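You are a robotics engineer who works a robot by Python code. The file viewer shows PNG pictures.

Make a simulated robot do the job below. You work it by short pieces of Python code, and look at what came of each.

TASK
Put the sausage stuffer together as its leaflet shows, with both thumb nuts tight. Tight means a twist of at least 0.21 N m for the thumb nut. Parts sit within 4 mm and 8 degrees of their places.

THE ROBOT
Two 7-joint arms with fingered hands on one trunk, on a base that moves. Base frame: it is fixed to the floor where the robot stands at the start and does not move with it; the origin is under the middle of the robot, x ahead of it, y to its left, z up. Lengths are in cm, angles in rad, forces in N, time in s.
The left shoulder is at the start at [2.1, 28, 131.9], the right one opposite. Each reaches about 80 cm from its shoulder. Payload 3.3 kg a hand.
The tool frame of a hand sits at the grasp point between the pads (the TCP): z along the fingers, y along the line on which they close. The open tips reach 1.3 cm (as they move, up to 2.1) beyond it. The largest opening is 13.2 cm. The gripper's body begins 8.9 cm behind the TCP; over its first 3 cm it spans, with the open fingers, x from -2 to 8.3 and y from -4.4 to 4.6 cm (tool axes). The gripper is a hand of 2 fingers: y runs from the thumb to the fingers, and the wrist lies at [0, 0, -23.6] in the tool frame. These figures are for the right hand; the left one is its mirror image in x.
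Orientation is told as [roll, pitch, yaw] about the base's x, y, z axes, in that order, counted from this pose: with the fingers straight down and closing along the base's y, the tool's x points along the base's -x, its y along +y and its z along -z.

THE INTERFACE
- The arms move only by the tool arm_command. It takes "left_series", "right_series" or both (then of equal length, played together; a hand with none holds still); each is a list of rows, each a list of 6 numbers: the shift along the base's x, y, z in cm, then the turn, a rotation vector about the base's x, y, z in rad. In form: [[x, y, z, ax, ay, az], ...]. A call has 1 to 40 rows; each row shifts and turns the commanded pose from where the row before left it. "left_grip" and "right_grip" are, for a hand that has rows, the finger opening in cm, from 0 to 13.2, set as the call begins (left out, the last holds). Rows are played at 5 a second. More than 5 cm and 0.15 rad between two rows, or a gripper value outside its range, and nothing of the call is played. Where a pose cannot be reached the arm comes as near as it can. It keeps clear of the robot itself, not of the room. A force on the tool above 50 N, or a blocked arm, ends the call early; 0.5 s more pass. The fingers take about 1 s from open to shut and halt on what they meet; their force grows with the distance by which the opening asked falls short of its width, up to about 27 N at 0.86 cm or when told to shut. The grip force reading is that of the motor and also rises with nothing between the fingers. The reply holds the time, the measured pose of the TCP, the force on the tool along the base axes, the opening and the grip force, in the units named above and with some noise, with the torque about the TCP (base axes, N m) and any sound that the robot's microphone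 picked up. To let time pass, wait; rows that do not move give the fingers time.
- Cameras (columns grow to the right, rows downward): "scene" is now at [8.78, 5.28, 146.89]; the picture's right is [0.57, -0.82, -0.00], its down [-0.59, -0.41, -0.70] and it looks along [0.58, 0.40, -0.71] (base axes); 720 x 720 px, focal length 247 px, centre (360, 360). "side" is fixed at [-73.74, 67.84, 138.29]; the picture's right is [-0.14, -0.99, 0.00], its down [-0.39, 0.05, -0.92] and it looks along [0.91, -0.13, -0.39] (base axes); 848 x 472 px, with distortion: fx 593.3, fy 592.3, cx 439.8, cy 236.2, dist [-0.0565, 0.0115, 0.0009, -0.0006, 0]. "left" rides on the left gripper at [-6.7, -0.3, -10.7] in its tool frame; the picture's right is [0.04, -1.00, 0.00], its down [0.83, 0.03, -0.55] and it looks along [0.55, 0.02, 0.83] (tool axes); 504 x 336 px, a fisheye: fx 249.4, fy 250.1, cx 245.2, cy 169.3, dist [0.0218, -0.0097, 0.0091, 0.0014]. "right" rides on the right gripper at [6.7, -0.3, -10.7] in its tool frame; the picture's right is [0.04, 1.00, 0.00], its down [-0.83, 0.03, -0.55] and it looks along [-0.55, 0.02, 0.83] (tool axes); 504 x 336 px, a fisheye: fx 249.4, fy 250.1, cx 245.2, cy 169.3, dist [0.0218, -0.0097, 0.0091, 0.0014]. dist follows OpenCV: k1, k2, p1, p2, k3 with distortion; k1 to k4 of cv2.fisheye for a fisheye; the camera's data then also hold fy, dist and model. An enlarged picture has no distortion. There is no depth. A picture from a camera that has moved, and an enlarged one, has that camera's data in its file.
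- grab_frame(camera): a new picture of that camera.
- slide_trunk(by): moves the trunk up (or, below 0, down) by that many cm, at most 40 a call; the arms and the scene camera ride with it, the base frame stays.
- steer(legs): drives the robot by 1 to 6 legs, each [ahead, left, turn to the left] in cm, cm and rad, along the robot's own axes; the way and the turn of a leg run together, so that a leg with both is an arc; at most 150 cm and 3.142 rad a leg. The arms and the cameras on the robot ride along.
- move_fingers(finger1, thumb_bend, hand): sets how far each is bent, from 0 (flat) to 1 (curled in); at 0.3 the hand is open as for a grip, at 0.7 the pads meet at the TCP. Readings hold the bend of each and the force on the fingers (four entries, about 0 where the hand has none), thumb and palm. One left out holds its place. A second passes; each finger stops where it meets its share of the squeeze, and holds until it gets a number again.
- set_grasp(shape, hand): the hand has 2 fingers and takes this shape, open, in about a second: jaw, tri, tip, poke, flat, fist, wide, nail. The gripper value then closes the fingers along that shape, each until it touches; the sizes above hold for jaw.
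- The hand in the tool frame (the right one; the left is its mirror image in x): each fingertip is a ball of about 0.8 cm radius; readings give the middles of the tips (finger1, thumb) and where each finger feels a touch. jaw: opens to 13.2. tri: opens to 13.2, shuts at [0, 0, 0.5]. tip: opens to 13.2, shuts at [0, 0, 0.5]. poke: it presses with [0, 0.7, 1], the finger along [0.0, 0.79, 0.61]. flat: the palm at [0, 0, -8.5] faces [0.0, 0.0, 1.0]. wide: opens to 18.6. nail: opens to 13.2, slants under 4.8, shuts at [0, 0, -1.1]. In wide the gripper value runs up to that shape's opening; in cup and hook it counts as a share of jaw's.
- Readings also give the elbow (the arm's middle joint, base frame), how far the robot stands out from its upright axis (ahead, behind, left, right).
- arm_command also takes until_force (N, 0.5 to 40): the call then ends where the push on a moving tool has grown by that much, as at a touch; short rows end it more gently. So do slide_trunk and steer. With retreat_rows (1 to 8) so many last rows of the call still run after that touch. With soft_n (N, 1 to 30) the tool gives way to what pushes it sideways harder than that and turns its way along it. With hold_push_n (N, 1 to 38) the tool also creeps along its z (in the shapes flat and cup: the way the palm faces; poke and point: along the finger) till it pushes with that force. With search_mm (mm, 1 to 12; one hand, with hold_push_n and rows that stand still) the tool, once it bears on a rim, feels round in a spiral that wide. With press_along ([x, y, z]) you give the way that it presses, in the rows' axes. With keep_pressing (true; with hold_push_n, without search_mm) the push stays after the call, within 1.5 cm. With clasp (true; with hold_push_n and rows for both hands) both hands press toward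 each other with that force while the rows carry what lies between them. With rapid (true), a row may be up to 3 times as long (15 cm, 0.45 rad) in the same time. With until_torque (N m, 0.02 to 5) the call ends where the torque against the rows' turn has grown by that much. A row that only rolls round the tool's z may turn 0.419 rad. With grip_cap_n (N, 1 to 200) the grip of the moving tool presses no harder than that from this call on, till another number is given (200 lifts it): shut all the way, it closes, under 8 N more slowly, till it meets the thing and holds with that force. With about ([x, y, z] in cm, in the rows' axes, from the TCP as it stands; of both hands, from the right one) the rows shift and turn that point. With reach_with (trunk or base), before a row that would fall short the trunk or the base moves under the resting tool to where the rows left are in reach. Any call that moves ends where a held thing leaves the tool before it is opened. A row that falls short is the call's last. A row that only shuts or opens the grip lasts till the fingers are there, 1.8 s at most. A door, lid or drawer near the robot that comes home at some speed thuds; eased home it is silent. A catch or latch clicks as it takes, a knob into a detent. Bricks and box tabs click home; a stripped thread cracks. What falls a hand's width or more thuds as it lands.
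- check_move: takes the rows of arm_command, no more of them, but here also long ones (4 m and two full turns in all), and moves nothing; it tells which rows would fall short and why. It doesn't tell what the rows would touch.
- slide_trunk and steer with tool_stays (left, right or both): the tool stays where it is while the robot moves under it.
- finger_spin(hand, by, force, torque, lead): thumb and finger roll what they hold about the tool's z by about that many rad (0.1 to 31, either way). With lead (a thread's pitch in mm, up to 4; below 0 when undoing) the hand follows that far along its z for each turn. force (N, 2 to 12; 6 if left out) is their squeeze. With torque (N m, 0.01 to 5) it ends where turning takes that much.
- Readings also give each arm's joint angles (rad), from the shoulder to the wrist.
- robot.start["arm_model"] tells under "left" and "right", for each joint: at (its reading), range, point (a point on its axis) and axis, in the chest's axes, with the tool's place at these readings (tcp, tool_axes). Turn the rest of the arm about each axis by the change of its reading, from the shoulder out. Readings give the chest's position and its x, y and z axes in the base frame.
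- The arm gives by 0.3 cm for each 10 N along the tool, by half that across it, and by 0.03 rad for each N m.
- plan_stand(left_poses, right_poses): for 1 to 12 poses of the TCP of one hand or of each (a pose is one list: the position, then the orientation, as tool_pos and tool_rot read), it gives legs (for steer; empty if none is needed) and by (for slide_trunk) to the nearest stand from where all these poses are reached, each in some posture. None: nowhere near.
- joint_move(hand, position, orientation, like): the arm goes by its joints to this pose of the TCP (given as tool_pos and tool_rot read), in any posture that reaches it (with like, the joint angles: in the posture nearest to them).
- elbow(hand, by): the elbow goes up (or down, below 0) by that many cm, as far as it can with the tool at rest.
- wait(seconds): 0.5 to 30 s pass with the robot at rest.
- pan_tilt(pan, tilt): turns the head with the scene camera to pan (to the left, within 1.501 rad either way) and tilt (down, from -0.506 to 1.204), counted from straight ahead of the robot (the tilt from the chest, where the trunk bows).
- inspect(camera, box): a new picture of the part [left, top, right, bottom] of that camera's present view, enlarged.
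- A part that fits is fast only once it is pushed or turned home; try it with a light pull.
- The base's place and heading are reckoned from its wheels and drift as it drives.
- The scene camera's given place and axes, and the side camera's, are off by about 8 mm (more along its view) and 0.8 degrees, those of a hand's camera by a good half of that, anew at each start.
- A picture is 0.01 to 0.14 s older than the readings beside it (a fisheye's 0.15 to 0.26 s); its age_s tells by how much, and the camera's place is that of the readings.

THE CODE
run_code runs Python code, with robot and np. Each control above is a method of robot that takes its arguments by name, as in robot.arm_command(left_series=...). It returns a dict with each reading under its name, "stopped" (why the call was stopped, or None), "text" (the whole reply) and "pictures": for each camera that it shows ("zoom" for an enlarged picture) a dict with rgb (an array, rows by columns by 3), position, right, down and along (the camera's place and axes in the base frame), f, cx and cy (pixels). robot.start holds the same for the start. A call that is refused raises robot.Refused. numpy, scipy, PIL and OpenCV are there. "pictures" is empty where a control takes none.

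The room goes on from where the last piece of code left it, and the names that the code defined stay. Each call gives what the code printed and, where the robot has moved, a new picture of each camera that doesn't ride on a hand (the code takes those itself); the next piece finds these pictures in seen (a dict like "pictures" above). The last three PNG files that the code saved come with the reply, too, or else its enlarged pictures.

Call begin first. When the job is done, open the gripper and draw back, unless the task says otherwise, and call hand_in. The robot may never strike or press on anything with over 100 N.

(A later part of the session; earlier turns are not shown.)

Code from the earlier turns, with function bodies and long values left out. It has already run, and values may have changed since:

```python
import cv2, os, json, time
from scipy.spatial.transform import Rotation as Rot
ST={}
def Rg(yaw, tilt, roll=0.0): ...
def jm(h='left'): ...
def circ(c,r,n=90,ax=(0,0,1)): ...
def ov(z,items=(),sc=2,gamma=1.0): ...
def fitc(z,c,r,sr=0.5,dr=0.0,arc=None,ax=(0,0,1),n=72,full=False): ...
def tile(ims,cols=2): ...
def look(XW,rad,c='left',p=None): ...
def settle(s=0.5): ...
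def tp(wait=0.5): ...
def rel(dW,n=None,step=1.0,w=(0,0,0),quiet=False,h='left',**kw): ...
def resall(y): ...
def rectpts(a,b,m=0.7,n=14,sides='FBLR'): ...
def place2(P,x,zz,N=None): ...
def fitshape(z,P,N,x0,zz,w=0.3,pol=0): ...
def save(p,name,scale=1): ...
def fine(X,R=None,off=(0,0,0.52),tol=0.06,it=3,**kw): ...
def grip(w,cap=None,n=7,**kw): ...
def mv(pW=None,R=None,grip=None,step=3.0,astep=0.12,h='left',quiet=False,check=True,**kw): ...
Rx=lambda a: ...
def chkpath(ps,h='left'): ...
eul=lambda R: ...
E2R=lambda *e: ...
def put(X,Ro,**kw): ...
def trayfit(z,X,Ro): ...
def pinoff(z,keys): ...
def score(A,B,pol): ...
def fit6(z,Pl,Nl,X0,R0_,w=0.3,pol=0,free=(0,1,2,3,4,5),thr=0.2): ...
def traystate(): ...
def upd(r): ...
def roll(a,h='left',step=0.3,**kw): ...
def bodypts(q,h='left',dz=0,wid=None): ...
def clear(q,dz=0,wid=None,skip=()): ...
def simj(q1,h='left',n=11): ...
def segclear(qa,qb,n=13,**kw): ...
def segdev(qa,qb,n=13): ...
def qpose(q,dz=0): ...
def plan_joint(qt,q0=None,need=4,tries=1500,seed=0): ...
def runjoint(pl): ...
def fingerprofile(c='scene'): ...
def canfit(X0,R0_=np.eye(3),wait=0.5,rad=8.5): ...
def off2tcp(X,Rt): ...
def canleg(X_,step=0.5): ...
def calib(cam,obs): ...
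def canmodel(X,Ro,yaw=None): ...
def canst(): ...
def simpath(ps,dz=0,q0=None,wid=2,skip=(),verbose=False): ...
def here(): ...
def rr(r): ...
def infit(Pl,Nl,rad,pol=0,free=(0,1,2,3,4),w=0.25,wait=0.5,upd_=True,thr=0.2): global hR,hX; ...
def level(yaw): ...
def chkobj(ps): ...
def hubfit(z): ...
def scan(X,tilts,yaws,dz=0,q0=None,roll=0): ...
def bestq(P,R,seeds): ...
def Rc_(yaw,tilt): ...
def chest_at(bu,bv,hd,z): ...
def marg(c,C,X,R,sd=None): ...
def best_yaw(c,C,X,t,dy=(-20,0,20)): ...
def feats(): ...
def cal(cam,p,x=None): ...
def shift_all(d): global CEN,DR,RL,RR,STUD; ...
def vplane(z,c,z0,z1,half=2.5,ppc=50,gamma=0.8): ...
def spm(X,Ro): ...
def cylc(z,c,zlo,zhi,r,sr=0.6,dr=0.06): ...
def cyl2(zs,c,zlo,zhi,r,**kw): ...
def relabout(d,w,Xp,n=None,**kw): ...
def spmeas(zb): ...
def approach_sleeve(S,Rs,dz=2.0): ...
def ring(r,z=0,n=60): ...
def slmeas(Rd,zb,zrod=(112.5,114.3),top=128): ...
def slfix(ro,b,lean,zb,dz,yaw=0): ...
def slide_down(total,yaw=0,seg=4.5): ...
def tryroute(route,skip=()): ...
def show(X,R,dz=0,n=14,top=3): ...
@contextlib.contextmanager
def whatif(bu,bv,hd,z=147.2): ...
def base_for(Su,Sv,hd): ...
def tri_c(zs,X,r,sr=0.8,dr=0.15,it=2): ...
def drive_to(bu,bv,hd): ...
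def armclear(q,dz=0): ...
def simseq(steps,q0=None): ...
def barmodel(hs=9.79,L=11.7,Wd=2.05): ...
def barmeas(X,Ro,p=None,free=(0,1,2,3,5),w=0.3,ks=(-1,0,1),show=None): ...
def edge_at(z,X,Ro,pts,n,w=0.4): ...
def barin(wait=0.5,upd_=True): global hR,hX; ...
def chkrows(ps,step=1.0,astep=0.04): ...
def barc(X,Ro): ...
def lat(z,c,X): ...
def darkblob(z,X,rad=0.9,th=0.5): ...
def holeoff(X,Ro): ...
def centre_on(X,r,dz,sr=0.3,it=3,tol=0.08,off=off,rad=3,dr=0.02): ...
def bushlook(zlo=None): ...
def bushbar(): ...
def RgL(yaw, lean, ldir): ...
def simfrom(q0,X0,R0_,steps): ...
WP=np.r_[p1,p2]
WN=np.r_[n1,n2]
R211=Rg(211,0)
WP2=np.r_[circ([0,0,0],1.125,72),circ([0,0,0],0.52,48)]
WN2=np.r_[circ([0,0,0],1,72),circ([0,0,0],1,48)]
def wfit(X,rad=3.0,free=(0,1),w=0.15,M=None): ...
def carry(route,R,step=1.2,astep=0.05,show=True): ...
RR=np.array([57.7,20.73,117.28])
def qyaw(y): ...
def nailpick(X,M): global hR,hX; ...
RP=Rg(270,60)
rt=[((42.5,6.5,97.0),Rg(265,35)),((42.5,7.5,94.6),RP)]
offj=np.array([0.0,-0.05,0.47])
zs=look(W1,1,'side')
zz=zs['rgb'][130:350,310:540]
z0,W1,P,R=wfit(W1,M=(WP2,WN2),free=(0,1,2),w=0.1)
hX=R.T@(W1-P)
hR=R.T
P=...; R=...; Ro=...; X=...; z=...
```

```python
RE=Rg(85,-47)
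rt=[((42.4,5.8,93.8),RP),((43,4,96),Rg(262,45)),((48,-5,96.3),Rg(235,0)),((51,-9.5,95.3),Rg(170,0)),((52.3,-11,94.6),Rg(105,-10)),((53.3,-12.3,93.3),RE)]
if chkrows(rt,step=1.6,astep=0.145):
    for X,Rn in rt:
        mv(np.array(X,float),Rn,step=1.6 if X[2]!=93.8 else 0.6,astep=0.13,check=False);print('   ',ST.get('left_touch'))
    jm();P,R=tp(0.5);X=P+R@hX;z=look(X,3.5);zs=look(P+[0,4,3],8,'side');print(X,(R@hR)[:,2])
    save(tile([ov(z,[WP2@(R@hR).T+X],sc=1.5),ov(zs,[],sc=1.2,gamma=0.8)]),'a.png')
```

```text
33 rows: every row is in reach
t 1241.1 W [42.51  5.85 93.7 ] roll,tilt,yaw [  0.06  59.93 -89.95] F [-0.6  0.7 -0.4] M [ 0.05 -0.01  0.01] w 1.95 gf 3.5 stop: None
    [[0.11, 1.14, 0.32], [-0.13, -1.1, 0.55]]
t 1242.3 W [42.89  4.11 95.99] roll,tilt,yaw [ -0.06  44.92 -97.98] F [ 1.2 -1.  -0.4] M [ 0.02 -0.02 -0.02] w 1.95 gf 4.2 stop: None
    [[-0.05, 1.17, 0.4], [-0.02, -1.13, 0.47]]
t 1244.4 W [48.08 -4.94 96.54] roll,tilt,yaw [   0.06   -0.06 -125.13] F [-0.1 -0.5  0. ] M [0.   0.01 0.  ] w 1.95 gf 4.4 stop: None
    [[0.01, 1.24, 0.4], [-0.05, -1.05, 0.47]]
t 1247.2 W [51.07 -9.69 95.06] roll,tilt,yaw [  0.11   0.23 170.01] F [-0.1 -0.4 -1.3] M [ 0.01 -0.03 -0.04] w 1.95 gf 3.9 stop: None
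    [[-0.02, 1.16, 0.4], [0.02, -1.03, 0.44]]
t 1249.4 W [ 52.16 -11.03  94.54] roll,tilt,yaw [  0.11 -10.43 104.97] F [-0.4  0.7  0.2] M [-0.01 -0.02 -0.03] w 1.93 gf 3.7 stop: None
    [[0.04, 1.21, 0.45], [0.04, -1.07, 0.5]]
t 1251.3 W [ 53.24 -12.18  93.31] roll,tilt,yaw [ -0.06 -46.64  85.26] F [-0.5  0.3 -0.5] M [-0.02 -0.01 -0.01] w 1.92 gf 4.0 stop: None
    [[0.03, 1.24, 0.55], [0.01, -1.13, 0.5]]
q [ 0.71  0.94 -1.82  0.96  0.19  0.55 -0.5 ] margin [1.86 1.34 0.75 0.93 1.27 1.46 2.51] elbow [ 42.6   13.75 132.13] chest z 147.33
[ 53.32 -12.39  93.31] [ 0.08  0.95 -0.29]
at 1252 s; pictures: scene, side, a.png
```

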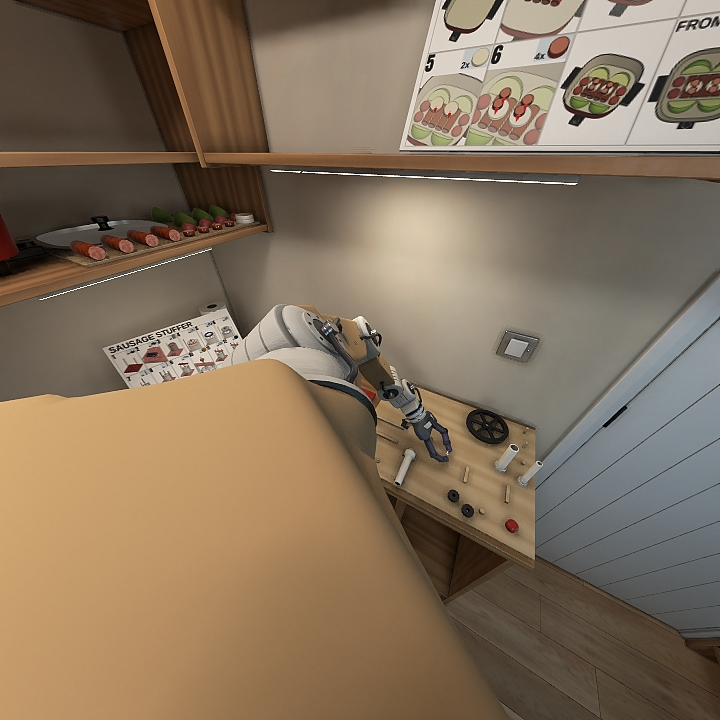

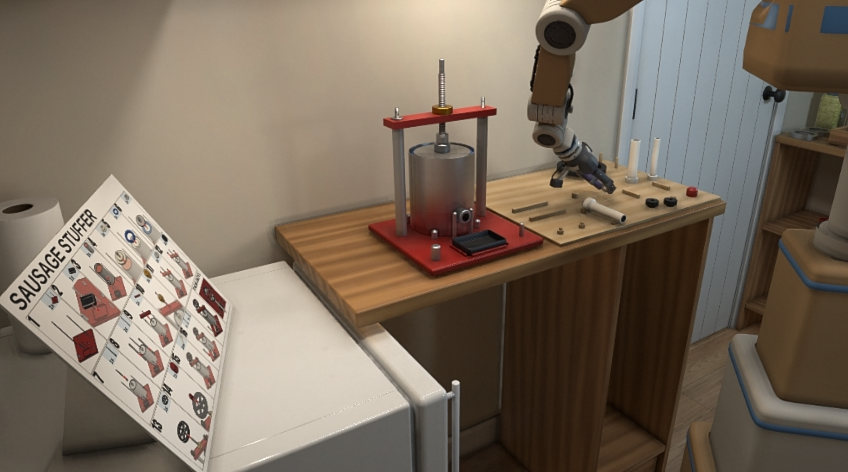

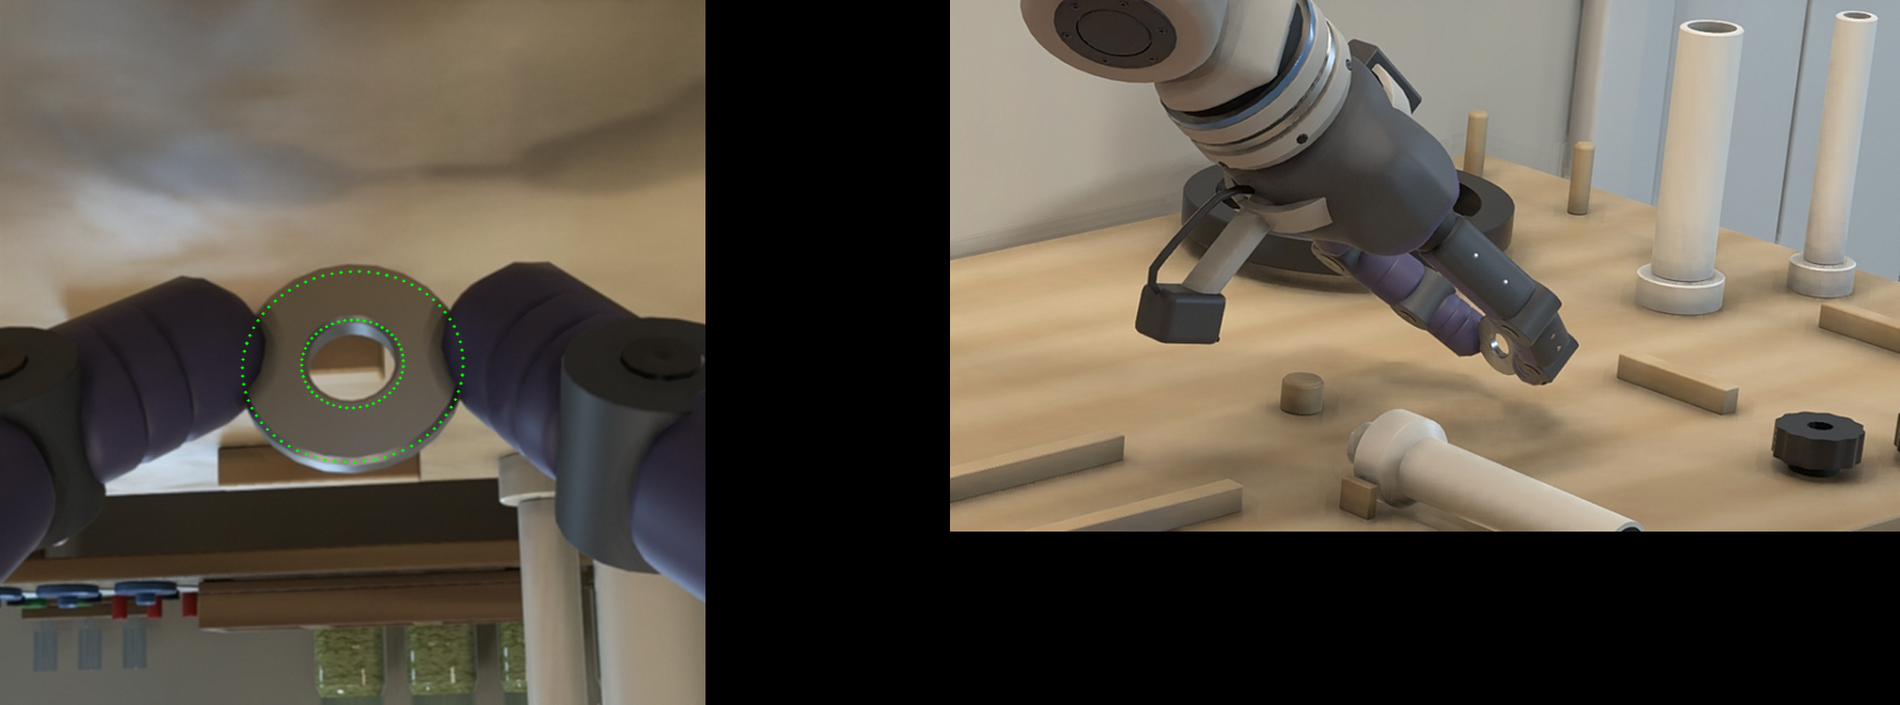

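```python
for t0 in (0,-6,6):
    Ro0=Rot.from_rotvec(R[:,1]*np.radians(t0)).as_matrix()@R@hR
    X2,Ro,n=fit6(z,WP2,WN2,X,Ro0,w=0.12,free=(0,1,2,3,4));print(t0,n,X2,Ro[:,2])
```

```text
0 70 [ 53.29 -12.56  93.21] [ 0.06  0.97 -0.23]
-6 52 [ 53.35 -12.09  93.41] [ 0.07  0.99 -0.15]
6 41 [ 53.21 -12.8   93.24] [-0.09  0.98 -0.18]
at 1252 s; pictures: none, as the robot has not moved
```

```python
mv(np.array([53.3,-12.3,92.8]),Rg(85,-50),step=0.3,astep=0.03,until_force=1.5)
r=rel([0,0,-0.9],step=0.08,until_force=1.2)
P,R=tp(0.5);z0=look(P+R@hX,3.5);print(P+R@hX)
grip(4.6,n=8);settle(1.0)
z=look(P+R@hX,4);zs=look(P,5,'side');z1=look(P,5,'scene')
save(tile([ov(z0,[],sc=1.2),ov(z,[],sc=1.2),ov(zs,[],sc=1.0,gamma=0.8),z1['rgb']]),'a.png')
```

```text
t 1252.9 W [ 53.37 -12.39  92.82] roll,tilt,yaw [ -0.17 -50.25  84.63] F [-0.1  0.1  0. ] M [ 0.03 -0.01 -0.01] w 1.92 gf 4.6 stop: None
t 1255.7 W [ 53.32 -12.33  92.09] roll,tilt,yaw [ -0.17 -50.25  84.74] F [-1.  -0.3  0.7] M [ 0.02 -0.04 -0.04] w 1.92 gf 3.7 stop: stopped in row 11 (left hand): the force on the tool changed by as much as was asked; the commanded pose now lies on the row's line, as far along as the tool got
[ 53.52 -12.36  91.95]
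t 1258.7 W [ 53.36 -12.27  92.15] roll,tilt,yaw [ -0.17 -50.25  84.74] F [-0.5  0.  -0.2] M [-0.02  0.04  0.01] w 4.58 gf 0.1 stop: None
  fingers [0.1, 0.0, 0.1, 0.1, 0.1, 0.0] [[0.0, 3.1, 0.5], [0.04, -3.2, 0.54]]
at 1260 s; pictures: scene, side, a.png
```

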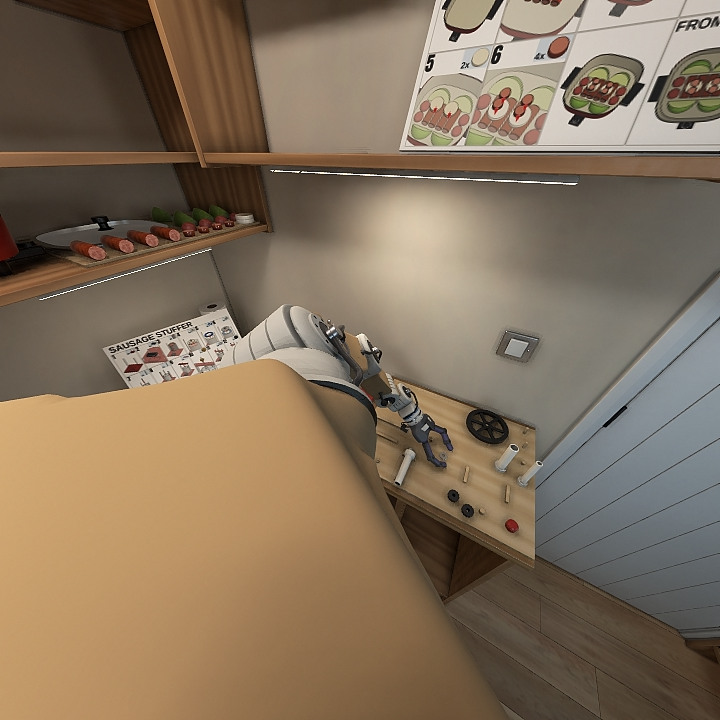

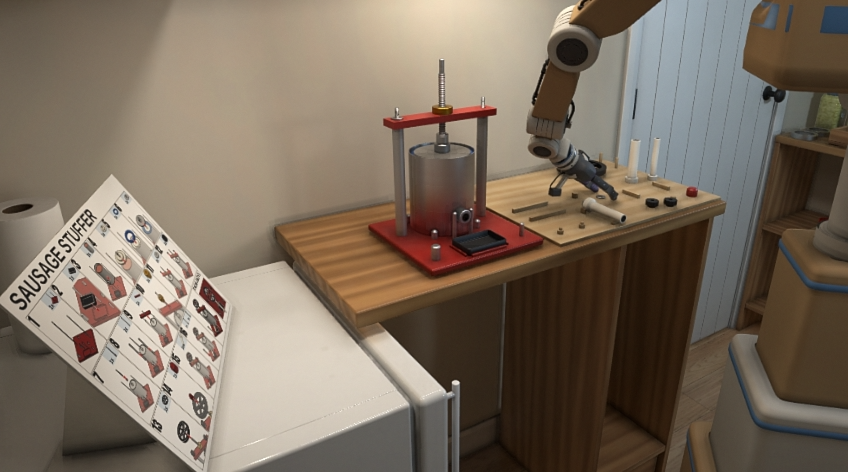

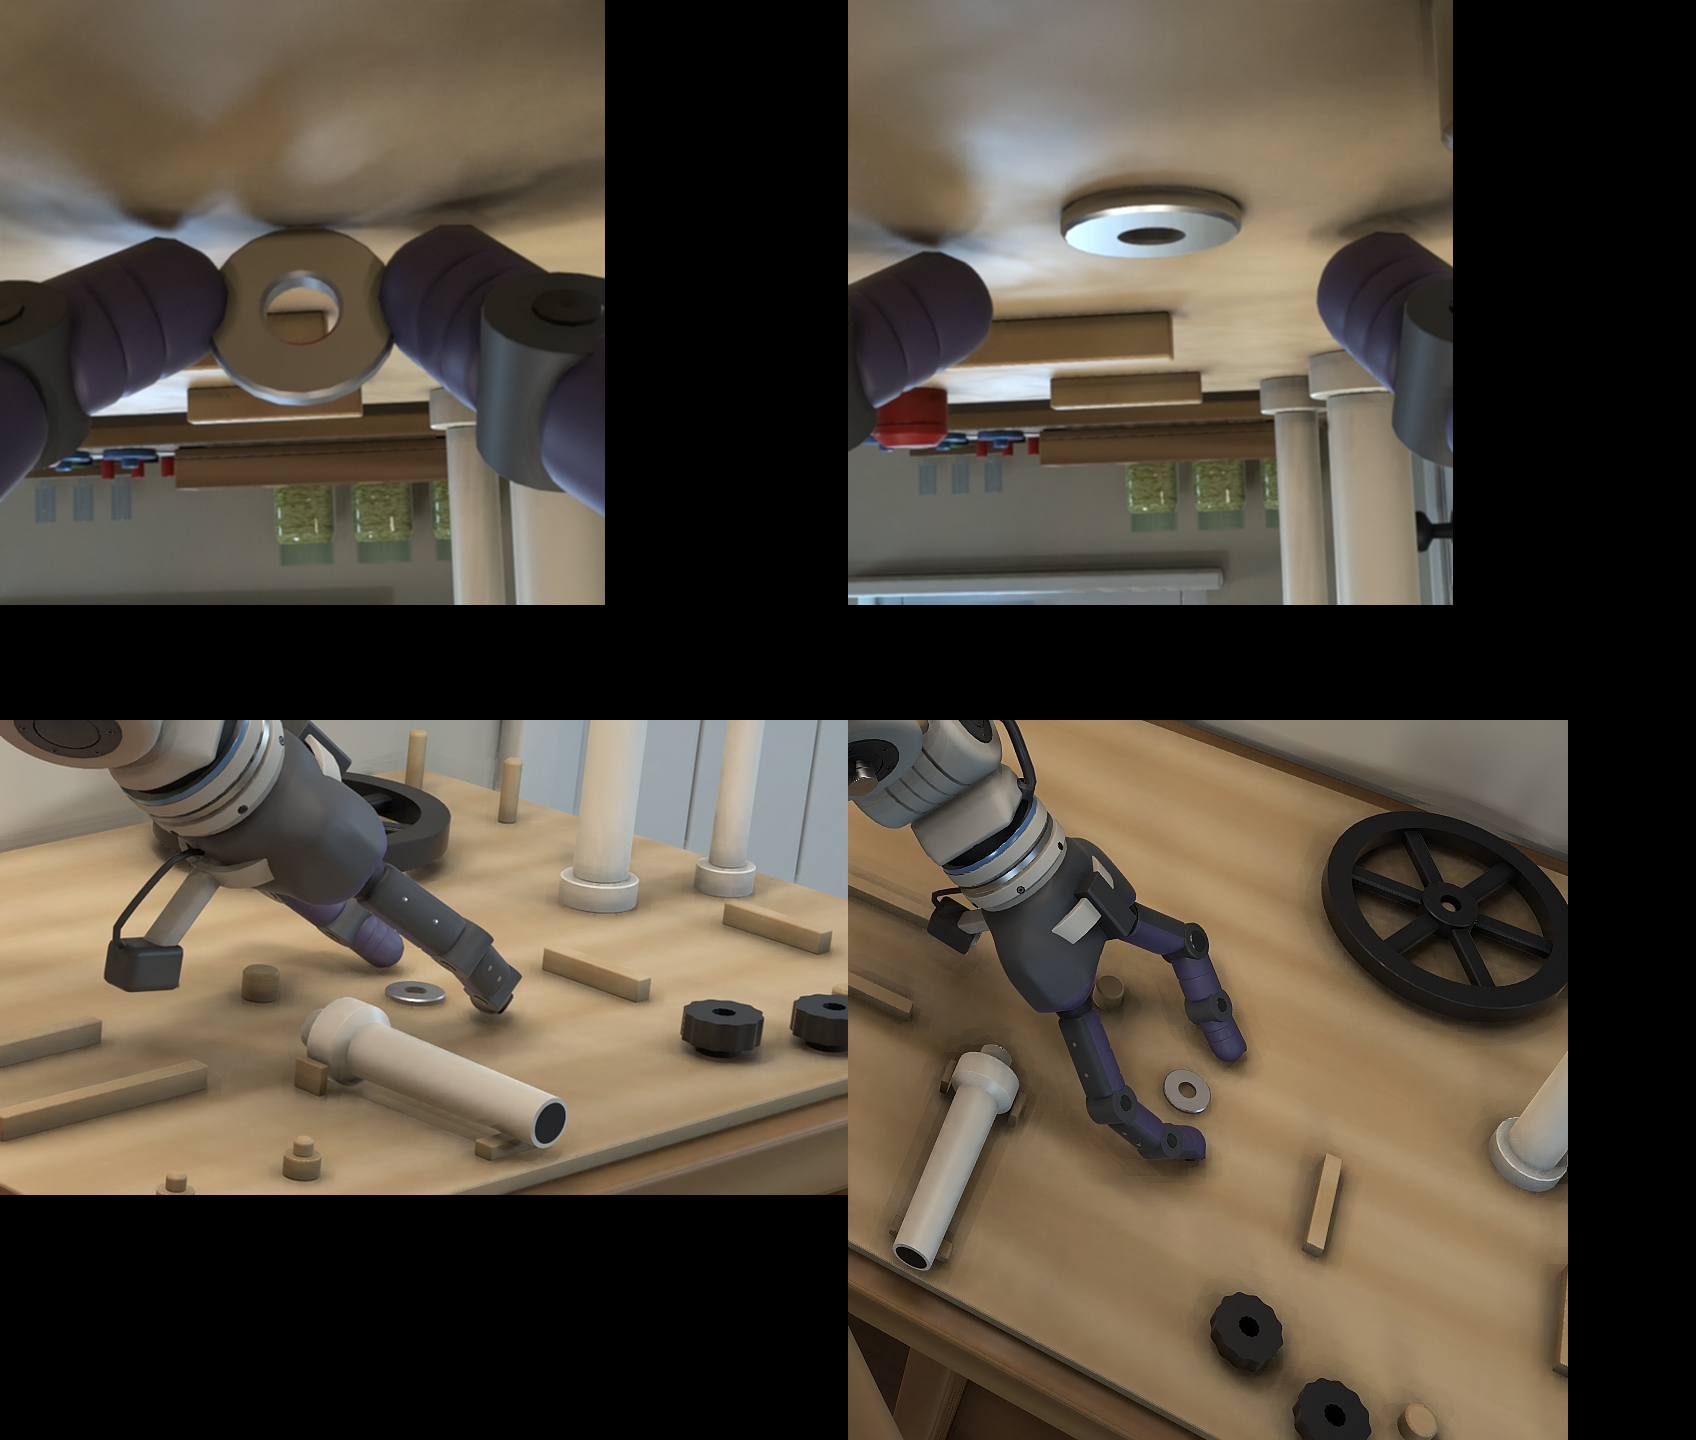

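```python
rt=[((53.3,-12,96),Rg(85,-45)),((53.3,-11.5,98),Rg(110,0)),((53.3,-11.2,97),R211)]
if chkrows(rt,step=1.5,astep=0.12):
    carry(rt,None,step=1.5,astep=0.12)
    r=upd(robot.set_grasp(shape='nail',hand='left'));grip(3.2,cap=200,n=8)
    mv(np.array([53.3,-11.2,93.5]),R211,step=1.0)
    P,R=tp(0.5);z=look(np.array([53.4,-11.2,91.06]),4);c=fitc(z,np.array([53.4,-11.2,91.06]),1.125,sr=1.0,dr=0.03);print(c)
    z,W1,P,R=wfit(c[0],free=(0,1,2));zz=look(W1,9)
    save(tile([ov(z,[WP+W1],sc=1.5),ov(zz,[W1+R@np.array([s*1.0,t*5.7,0]) for s in (-1,1) for t in (-1,1)],sc=1.5)]),'a.png')
```

```text
26 rows: every row is in reach
t 1261.5 W [ 53.28 -12.15  95.92] roll,tilt,yaw [ -0.11 -45.03  84.86] F [-0.1 -0.1 -0.7] M [-0.03 -0.04 -0.02] w 4.62 gf 0.1 stop: None
q [ 0.82  1.04 -1.86  1.15  0.11  0.46 -0.52] margin [1.97 1.44 0.7  1.12 1.36 1.55 2.48] elbow [ 43.75  15.5  135.23] chest z 147.33
t 1263.6 W [ 53.37 -11.56  98.13] roll,tilt,yaw [  0.17   0.17 110.12] F [ 0.7 -0.7 -0.2] M [-0.02 -0.04  0.02] w 4.62 gf 0.1 stop: None
q [ 1.27  0.76 -1.9   1.23 -1.   -0.03  0.08] margin [1.7  1.16 0.67 1.19 0.47 1.98 2.92] elbow [ 46.58   4.46 139.84] chest z 147.34
t 1267.0 W [ 53.35 -11.26  96.85] roll,tilt,yaw [  -0.34    0.06 -148.97] F [ 0.2 -0.3  0.2] M [0.02 0.01 0.01] w 4.62 gf 0.1 stop: None
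q [ 1.06  0.75 -1.52  1.12 -1.14 -0.2   1.66] margin [1.9  1.15 1.05 1.08 0.33 1.81 1.34] elbow [ 45.51   5.14 136.7 ] chest z 147.32
t 1271.4 W [ 53.4  -11.27  96.87] roll,tilt,yaw [  -0.23   -0.   -149.08] F [0.6 0.4 0.1] M [0.01 0.01 0.01] w 3.21 gf 0.1 stop: None
  fingers [0.0, 0.1, 0.0, 0.1, 0.0, 0.0] [[0.05, 2.38, -1.2], [-0.03, -2.37, -1.19]]
t 1272.7 W [ 53.3  -11.37  93.54] roll,tilt,yaw [   0.      0.11 -149.14] F [-0.6 -1.1 -0.8] M [-0.03  0.    0.03] w 3.21 gf 0.1 stop: None
(array([ 53.52, -11.74,  91.06]), 1.128, 64)
washer [ 53.51 -11.73  91.11] 120 tool [-0.1   0.55  2.42]
at 1274 s; pictures: scene, side, a.png
```

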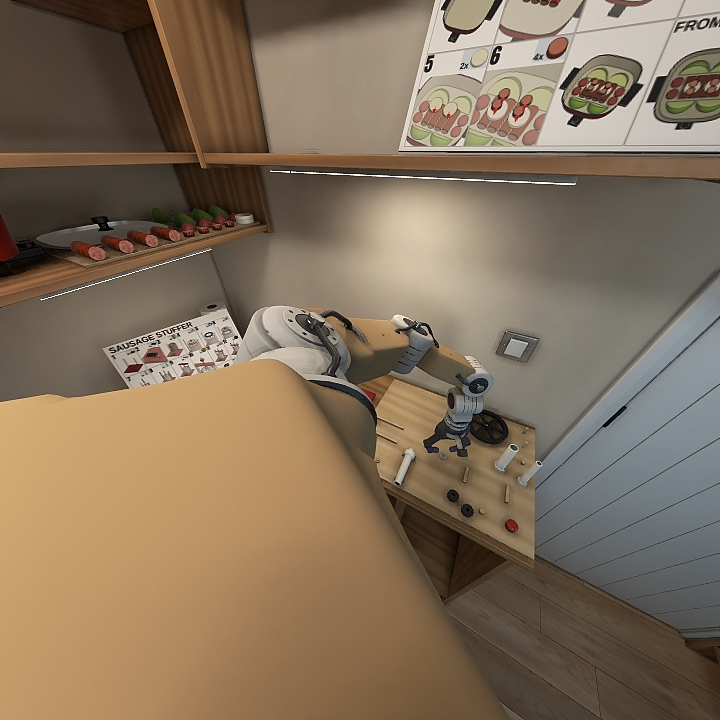

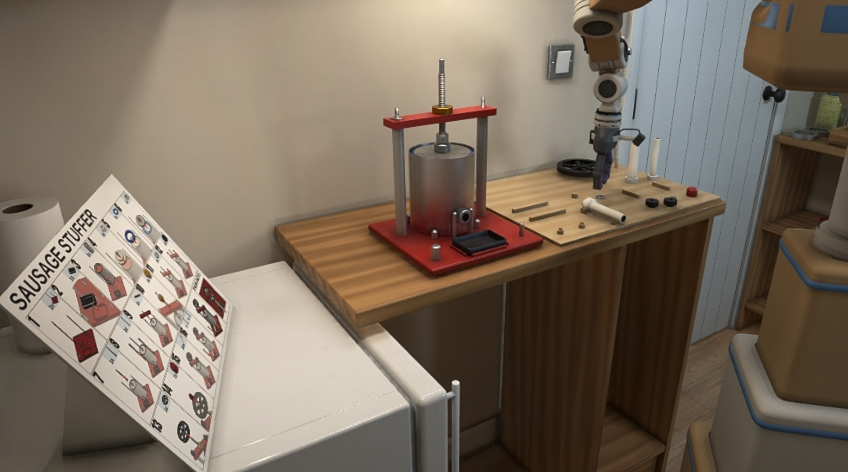

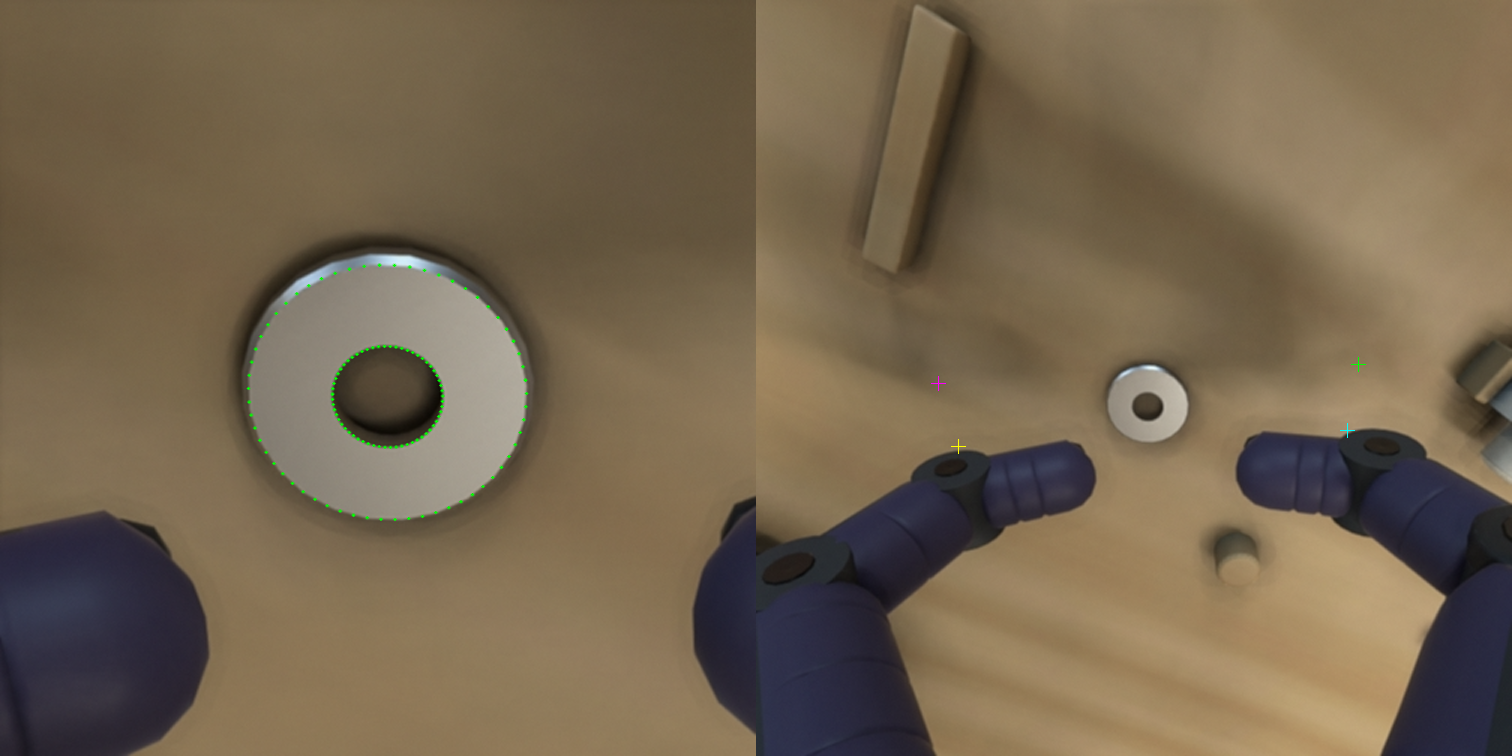

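```python
rel(W1+[0,0,0.7]-(P+R@np.array([0,-0.06,-0.54])),step=0.5,until_force=2)
z,X=nailpick(W1,(WP,WN))
if ST['left_width']<2.2:
    settle(3);z,X,Ro=infit(WP,WN,3.0,free=(0,1,2),w=0.15);print(ST['left_width'])
zs=look(X,2,'scene')
save(tile([ov(z,[WP+X],sc=1.5),ov(zs,[],sc=1.05,gamma=0.7)]),'a.png')
```

```text
t 1275.8 W [ 53.44 -11.87  91.2 ] roll,tilt,yaw [   0.      0.11 -149.14] F [-0.7 -0.1  0.4] M [-0.01  0.01 -0.01] w 3.21 gf 0.0 stop: None
washer [ 53.5  -11.73  91.11] 120 tool [-0.08  0.03  0.16]
t 1277.1 W [ 53.38 -11.94  91.17] roll,tilt,yaw [   0.      0.11 -149.14] F [-0.3 -0.2  1. ] M [ 0.04 -0.01  0.01] w 3.21 gf 0.1 stop: None
t 1279.7 W [ 53.47 -11.83  90.43] roll,tilt,yaw [   0.      0.11 -149.14] F [-0.  -0.8  1.3] M [0.   0.01 0.01] w 3.19 gf 0.1 stop: stopped in row 10 (left hand): the force on the tool changed by as much as was asked; the commanded pose now lies on the row's line, as far along as the tool got
washer [ 53.37 -11.83  91.  ] 120 tool [ 0.09 -0.09 -0.52]
t 1281.4 W [ 53.44 -11.8   90.39] roll,tilt,yaw [   0.      0.11 -149.14] F [ 1.1 -0.6  2.8] M [-0.    0.04 -0.01] w 3.28 gf 0.1 stop: None
t 1284.0 W [ 53.35 -11.85  90.44] roll,tilt,yaw [   0.      0.11 -149.14] F [ 1.1 -0.3  3.2] M [0.   0.01 0.03] w 1.82 gf 4.7 stop: None
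[[0.02, 1.58, -1.0], [-0.02, -1.77, -1.23]] [[-0.1, 1.1, -0.65], [0.31, -1.28, -0.45]] [5.1, 0.0, 0.1, 0.0, 5.6, 0.0]
t 1284.9 W [ 53.37 -11.98  91.19] roll,tilt,yaw [   0.     -0.   -149.14] F [-0.3  0.8 -1.1] M [0.01 0.01 0.01] w 1.71 gf 4.8 stop: None
1285.9 obj [ 53.46 -11.74  91.7 ] [-0.    0.01 -0.  ] 103 / 120 in hand [ 0.08 -0.13 -0.5 ] F [0.  0.1 0.1] [[-0.03, 1.01, -0.54], [0.14, -1.21, -0.36]]
1289.4 obj [ 53.49 -11.79  91.64] [-0.  0. -0.] 102 / 120 in hand [ 0.08 -0.07 -0.45] F [ 0.6  1.4 -0.3] [[-0.05, 1.03, -0.39], [0.16, -1.18, -0.46]]
1.58
at 1289 s; pictures: scene, side, a.png
```

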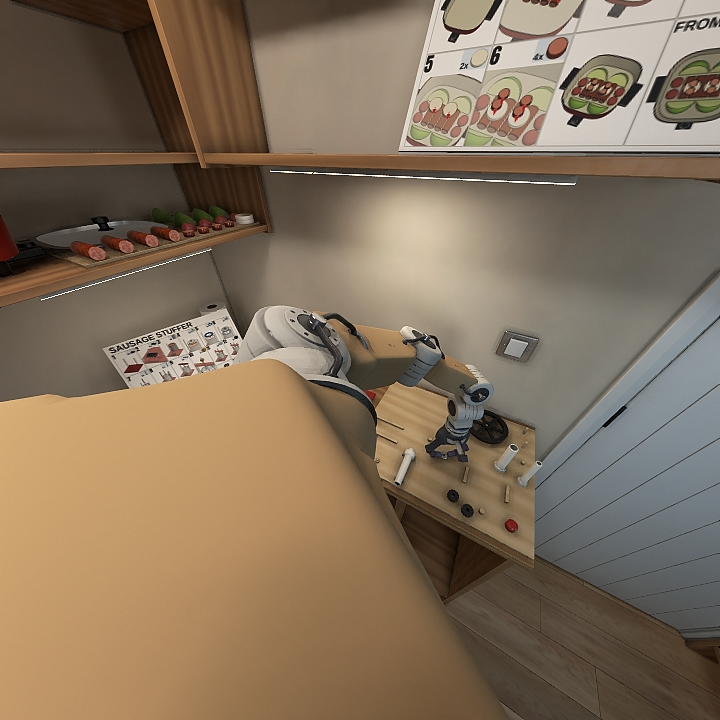

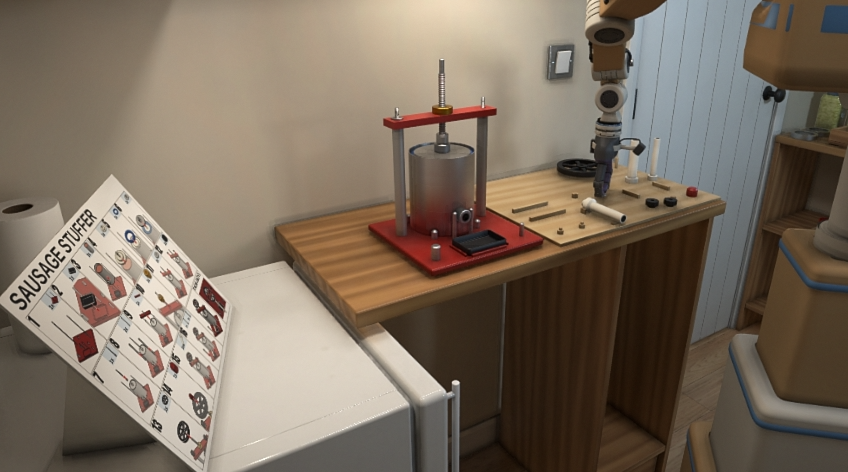

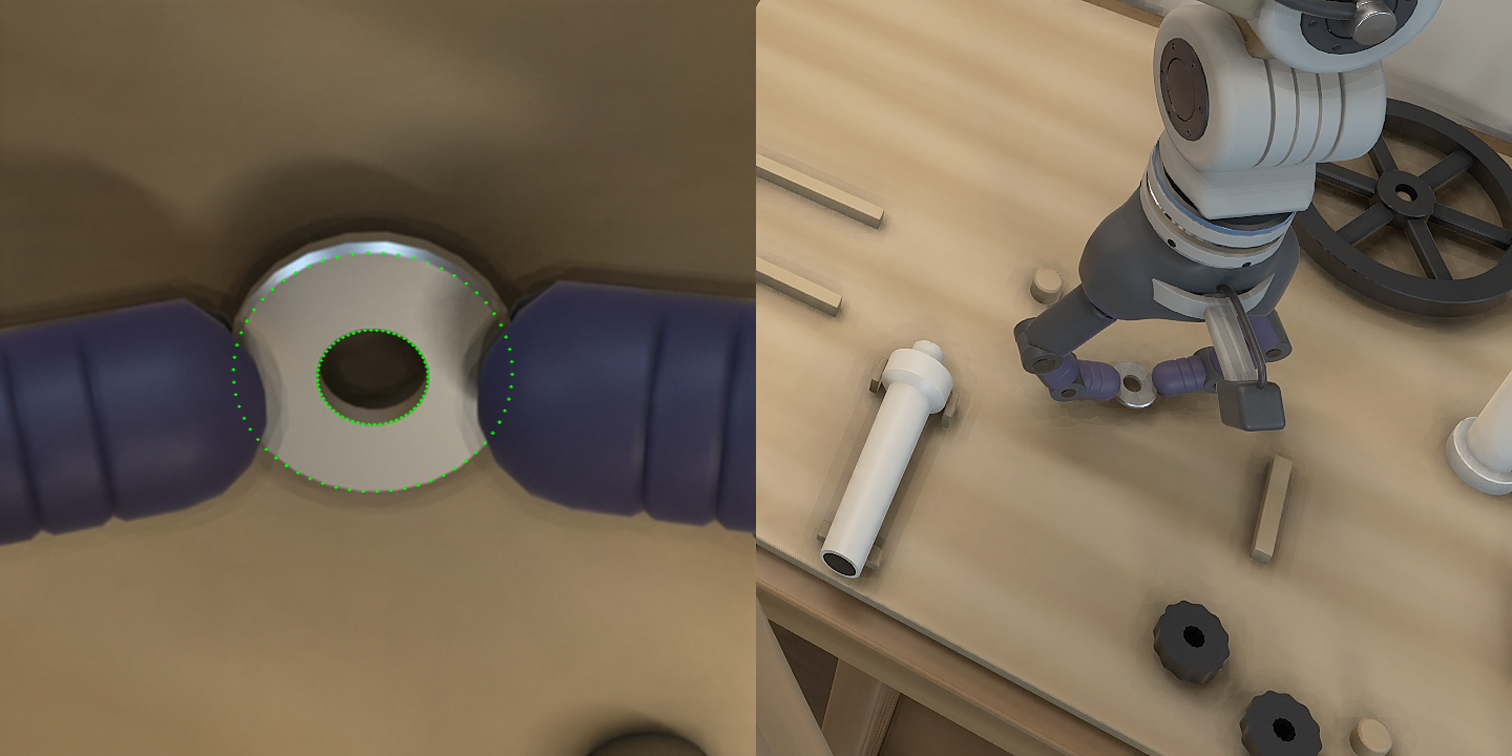

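```python
route=[(53,-11,96),(45,4,98),(43.5,15,102)]
if chkrows([(X,R211) for X in route],step=1.3):
    carry(route,R211,step=1.3)
    route=[(44.5,20,110),(50,20.6,118.5),(58.9,21.45,118.2)]
    if chkrows([(X,R211) for X in route],step=1.3):
        carry(route,R211,step=1.3)
        z,X,Ro=infit(WP,WN,3.2,free=(0,1,2),w=0.15)
        cr=fitc(z,RR,0.29,sr=0.3,dr=0.02);print('rod',cr);zs=look(X,2,'side')
        save(tile([ov(z,[WP@Ro.T+X,circ(cr[0],0.29,24)],sc=1.5),ov(zs,[WP@Ro.T+X,circ(cr[0],0.29,24)],sc=1.2,gamma=0.7)]),'a.png')
```

```text
28 rows: every row is in reach
t 1290.8 W [ 53.   -10.95  96.08] roll,tilt,yaw [   0.11   -0.17 -148.91] F [-0.2 -0.6 -0.8] M [ 0.01 -0.01 -0.01] w 1.58 gf 5.1 stop: None
q [ 1.02  0.76 -1.48  1.13 -1.13 -0.23  1.65] margin [1.95 1.16 1.09 1.1  0.34 1.78 1.36] elbow [ 45.17   5.47 135.68] chest z 147.32
t 1294.8 W [45.07  4.01 98.19] roll,tilt,yaw [   0.11   -0.06 -148.91] F [-0.2 -0.9  0.4] M [ 0.03  0.01 -0.01] w 1.58 gf 4.8 stop: None
q [ 0.75  1.3  -1.44  1.87 -0.96 -0.38  1.78] margin [1.9  1.27 1.13 0.65 0.5  1.63 1.22] elbow [ 43.11  20.96 140.1 ] chest z 147.44
t 1297.2 W [ 43.54  15.1  101.99] roll,tilt,yaw [   0.23   -0.06 -148.91] F [-0.1  0.8 -0.7] M [ 0.01 -0.03  0.03] w 1.58 gf 4.7 stop: None
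q [ 0.61  1.68 -1.51  2.03 -0.69 -0.27  1.57] margin [1.76 0.88 1.05 0.48 0.78 1.74 1.43] elbow [ 39.35  27.89 147.8 ] chest z 147.47
23 rows: every row is in reach
t 1299.2 W [ 44.62  20.16 109.86] roll,tilt,yaw [  -0.23    0.34 -148.91] F [ 0.6  0.1 -0.1] M [-0.01 -0.06  0.01] w 1.58 gf 4.8 stop: None
q [ 0.76  1.97 -1.5   2.1  -0.83 -0.06  1.46] margin [1.92 0.6  1.06 0.42 0.63 1.94 1.54] elbow [ 34.51  31.11 154.3 ] chest z 147.73
t 1301.3 W [ 49.89  20.42 118.35] roll,tilt,yaw [  -0.23   -0.06 -148.85] F [-0.1  0.9  0.4] M [-0.03 -0.03  0.02] w 1.58 gf 5.4 stop: None
q [ 0.74  2.03 -1.11  1.98 -1.16  0.18  1.42] margin [1.9  0.54 1.45 0.54 0.31 1.82 1.58] elbow [ 33.97  30.97 156.6 ] chest z 147.73
t 1303.8 W [ 58.82  21.32 118.28] roll,tilt,yaw [   0.11   -0.   -149.43] F [-0.5 -0.6 -0.1] M [0.01 0.01 0.01] w 1.58 gf 5.2 stop: None
q [ 0.27  1.86 -0.66  1.47 -1.21  0.32  1.16] margin [1.42 0.71 1.91 1.05 0.25 1.69 1.84] elbow [ 39.52  26.59 154.37] chest z 147.44
1304.3 obj [ 58.91  21.47 118.82] [-0.27 -0.33 -0.19] 105 / 120 in hand [ 0.06 -0.09 -0.49] F [-0.3  0.3  0.6] [[0.08, 0.97, -0.41], [0.06, -1.25, -0.29]]
rod (array([ 57.73,  20.65, 117.28]), 0.293, 56)
at 1304 s; pictures: scene, side, a.png
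```

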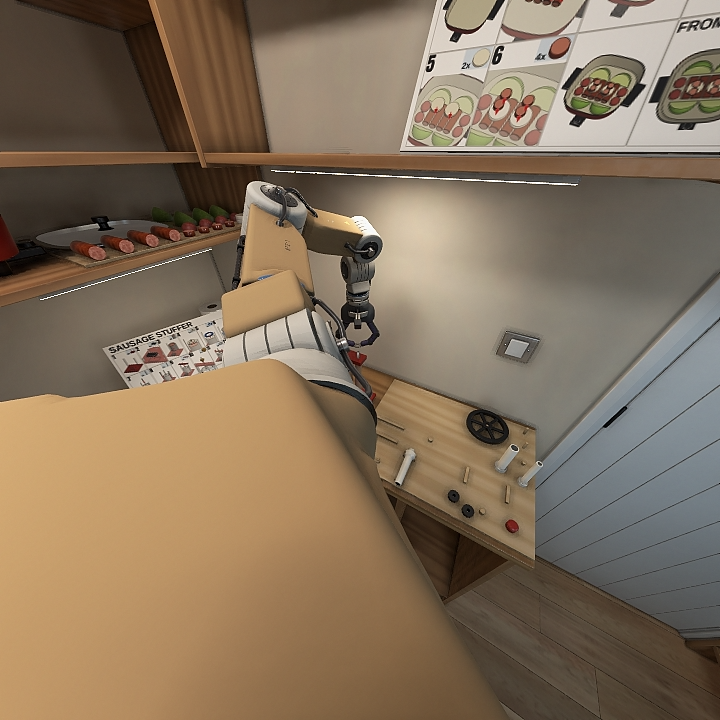

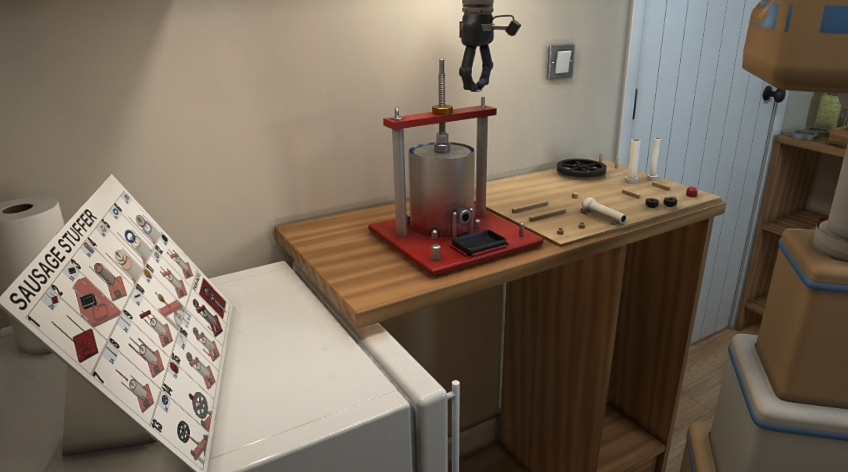

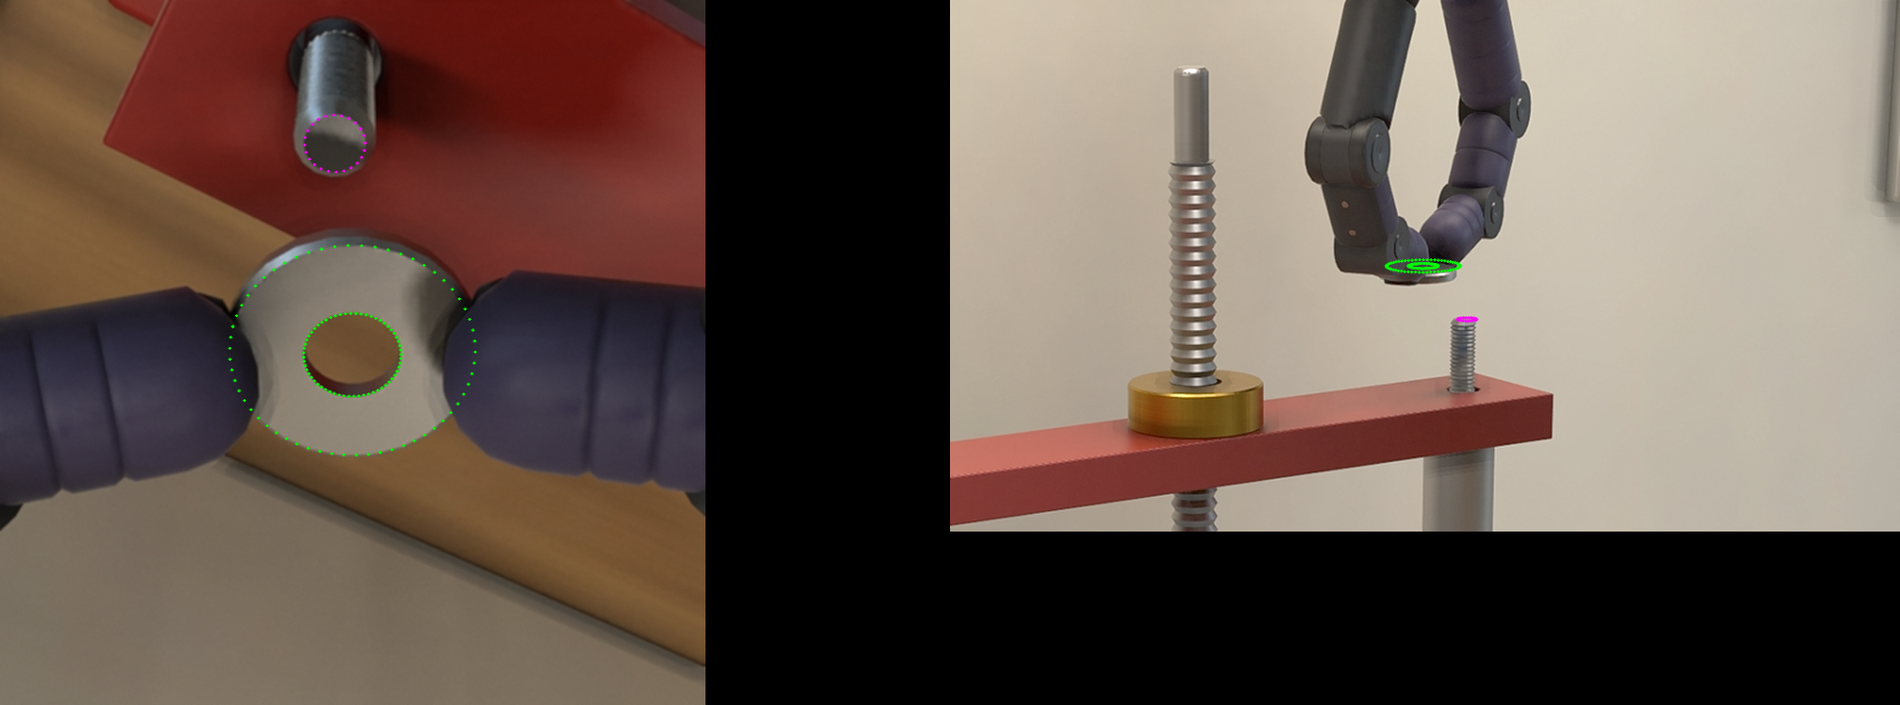

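```python
RRm=cr[0].copy()
rel(RRm+[0,0,0.65]-X,step=0.4,until_force=1.8)
z,X,Ro=infit(WP,WN,3.0,free=(0,1,2),w=0.15);zs=look(X,2,'side');print(RRm-X)
save(tile([ov(z,[WP@Ro.T+X,circ(np.r_[X[:2],117.28],0.29,24)],sc=1.5),ov(zs,[],sc=1.2,gamma=0.7)]),'a.png')
```

```text
t 1305.7 W [ 57.63  20.62 117.48] roll,tilt,yaw [   0.11   -0.   -149.31] F [ 0.4 -0.1 -0.4] M [ 0.   -0.02 -0.01] w 1.58 gf 5.3 stop: None
1306.2 obj [ 57.85  20.78 118.  ] [-0.12 -0.28 -0.18] 102 / 120 in hand [ 0.06 -0.09 -0.49] F [-0.1 -0.6 -0.2] [[-0.03, 0.97, -0.45], [0.05, -1.17, -0.41]]
[-0.12 -0.13 -0.72]
at 1306 s; pictures: scene, side, a.png
```

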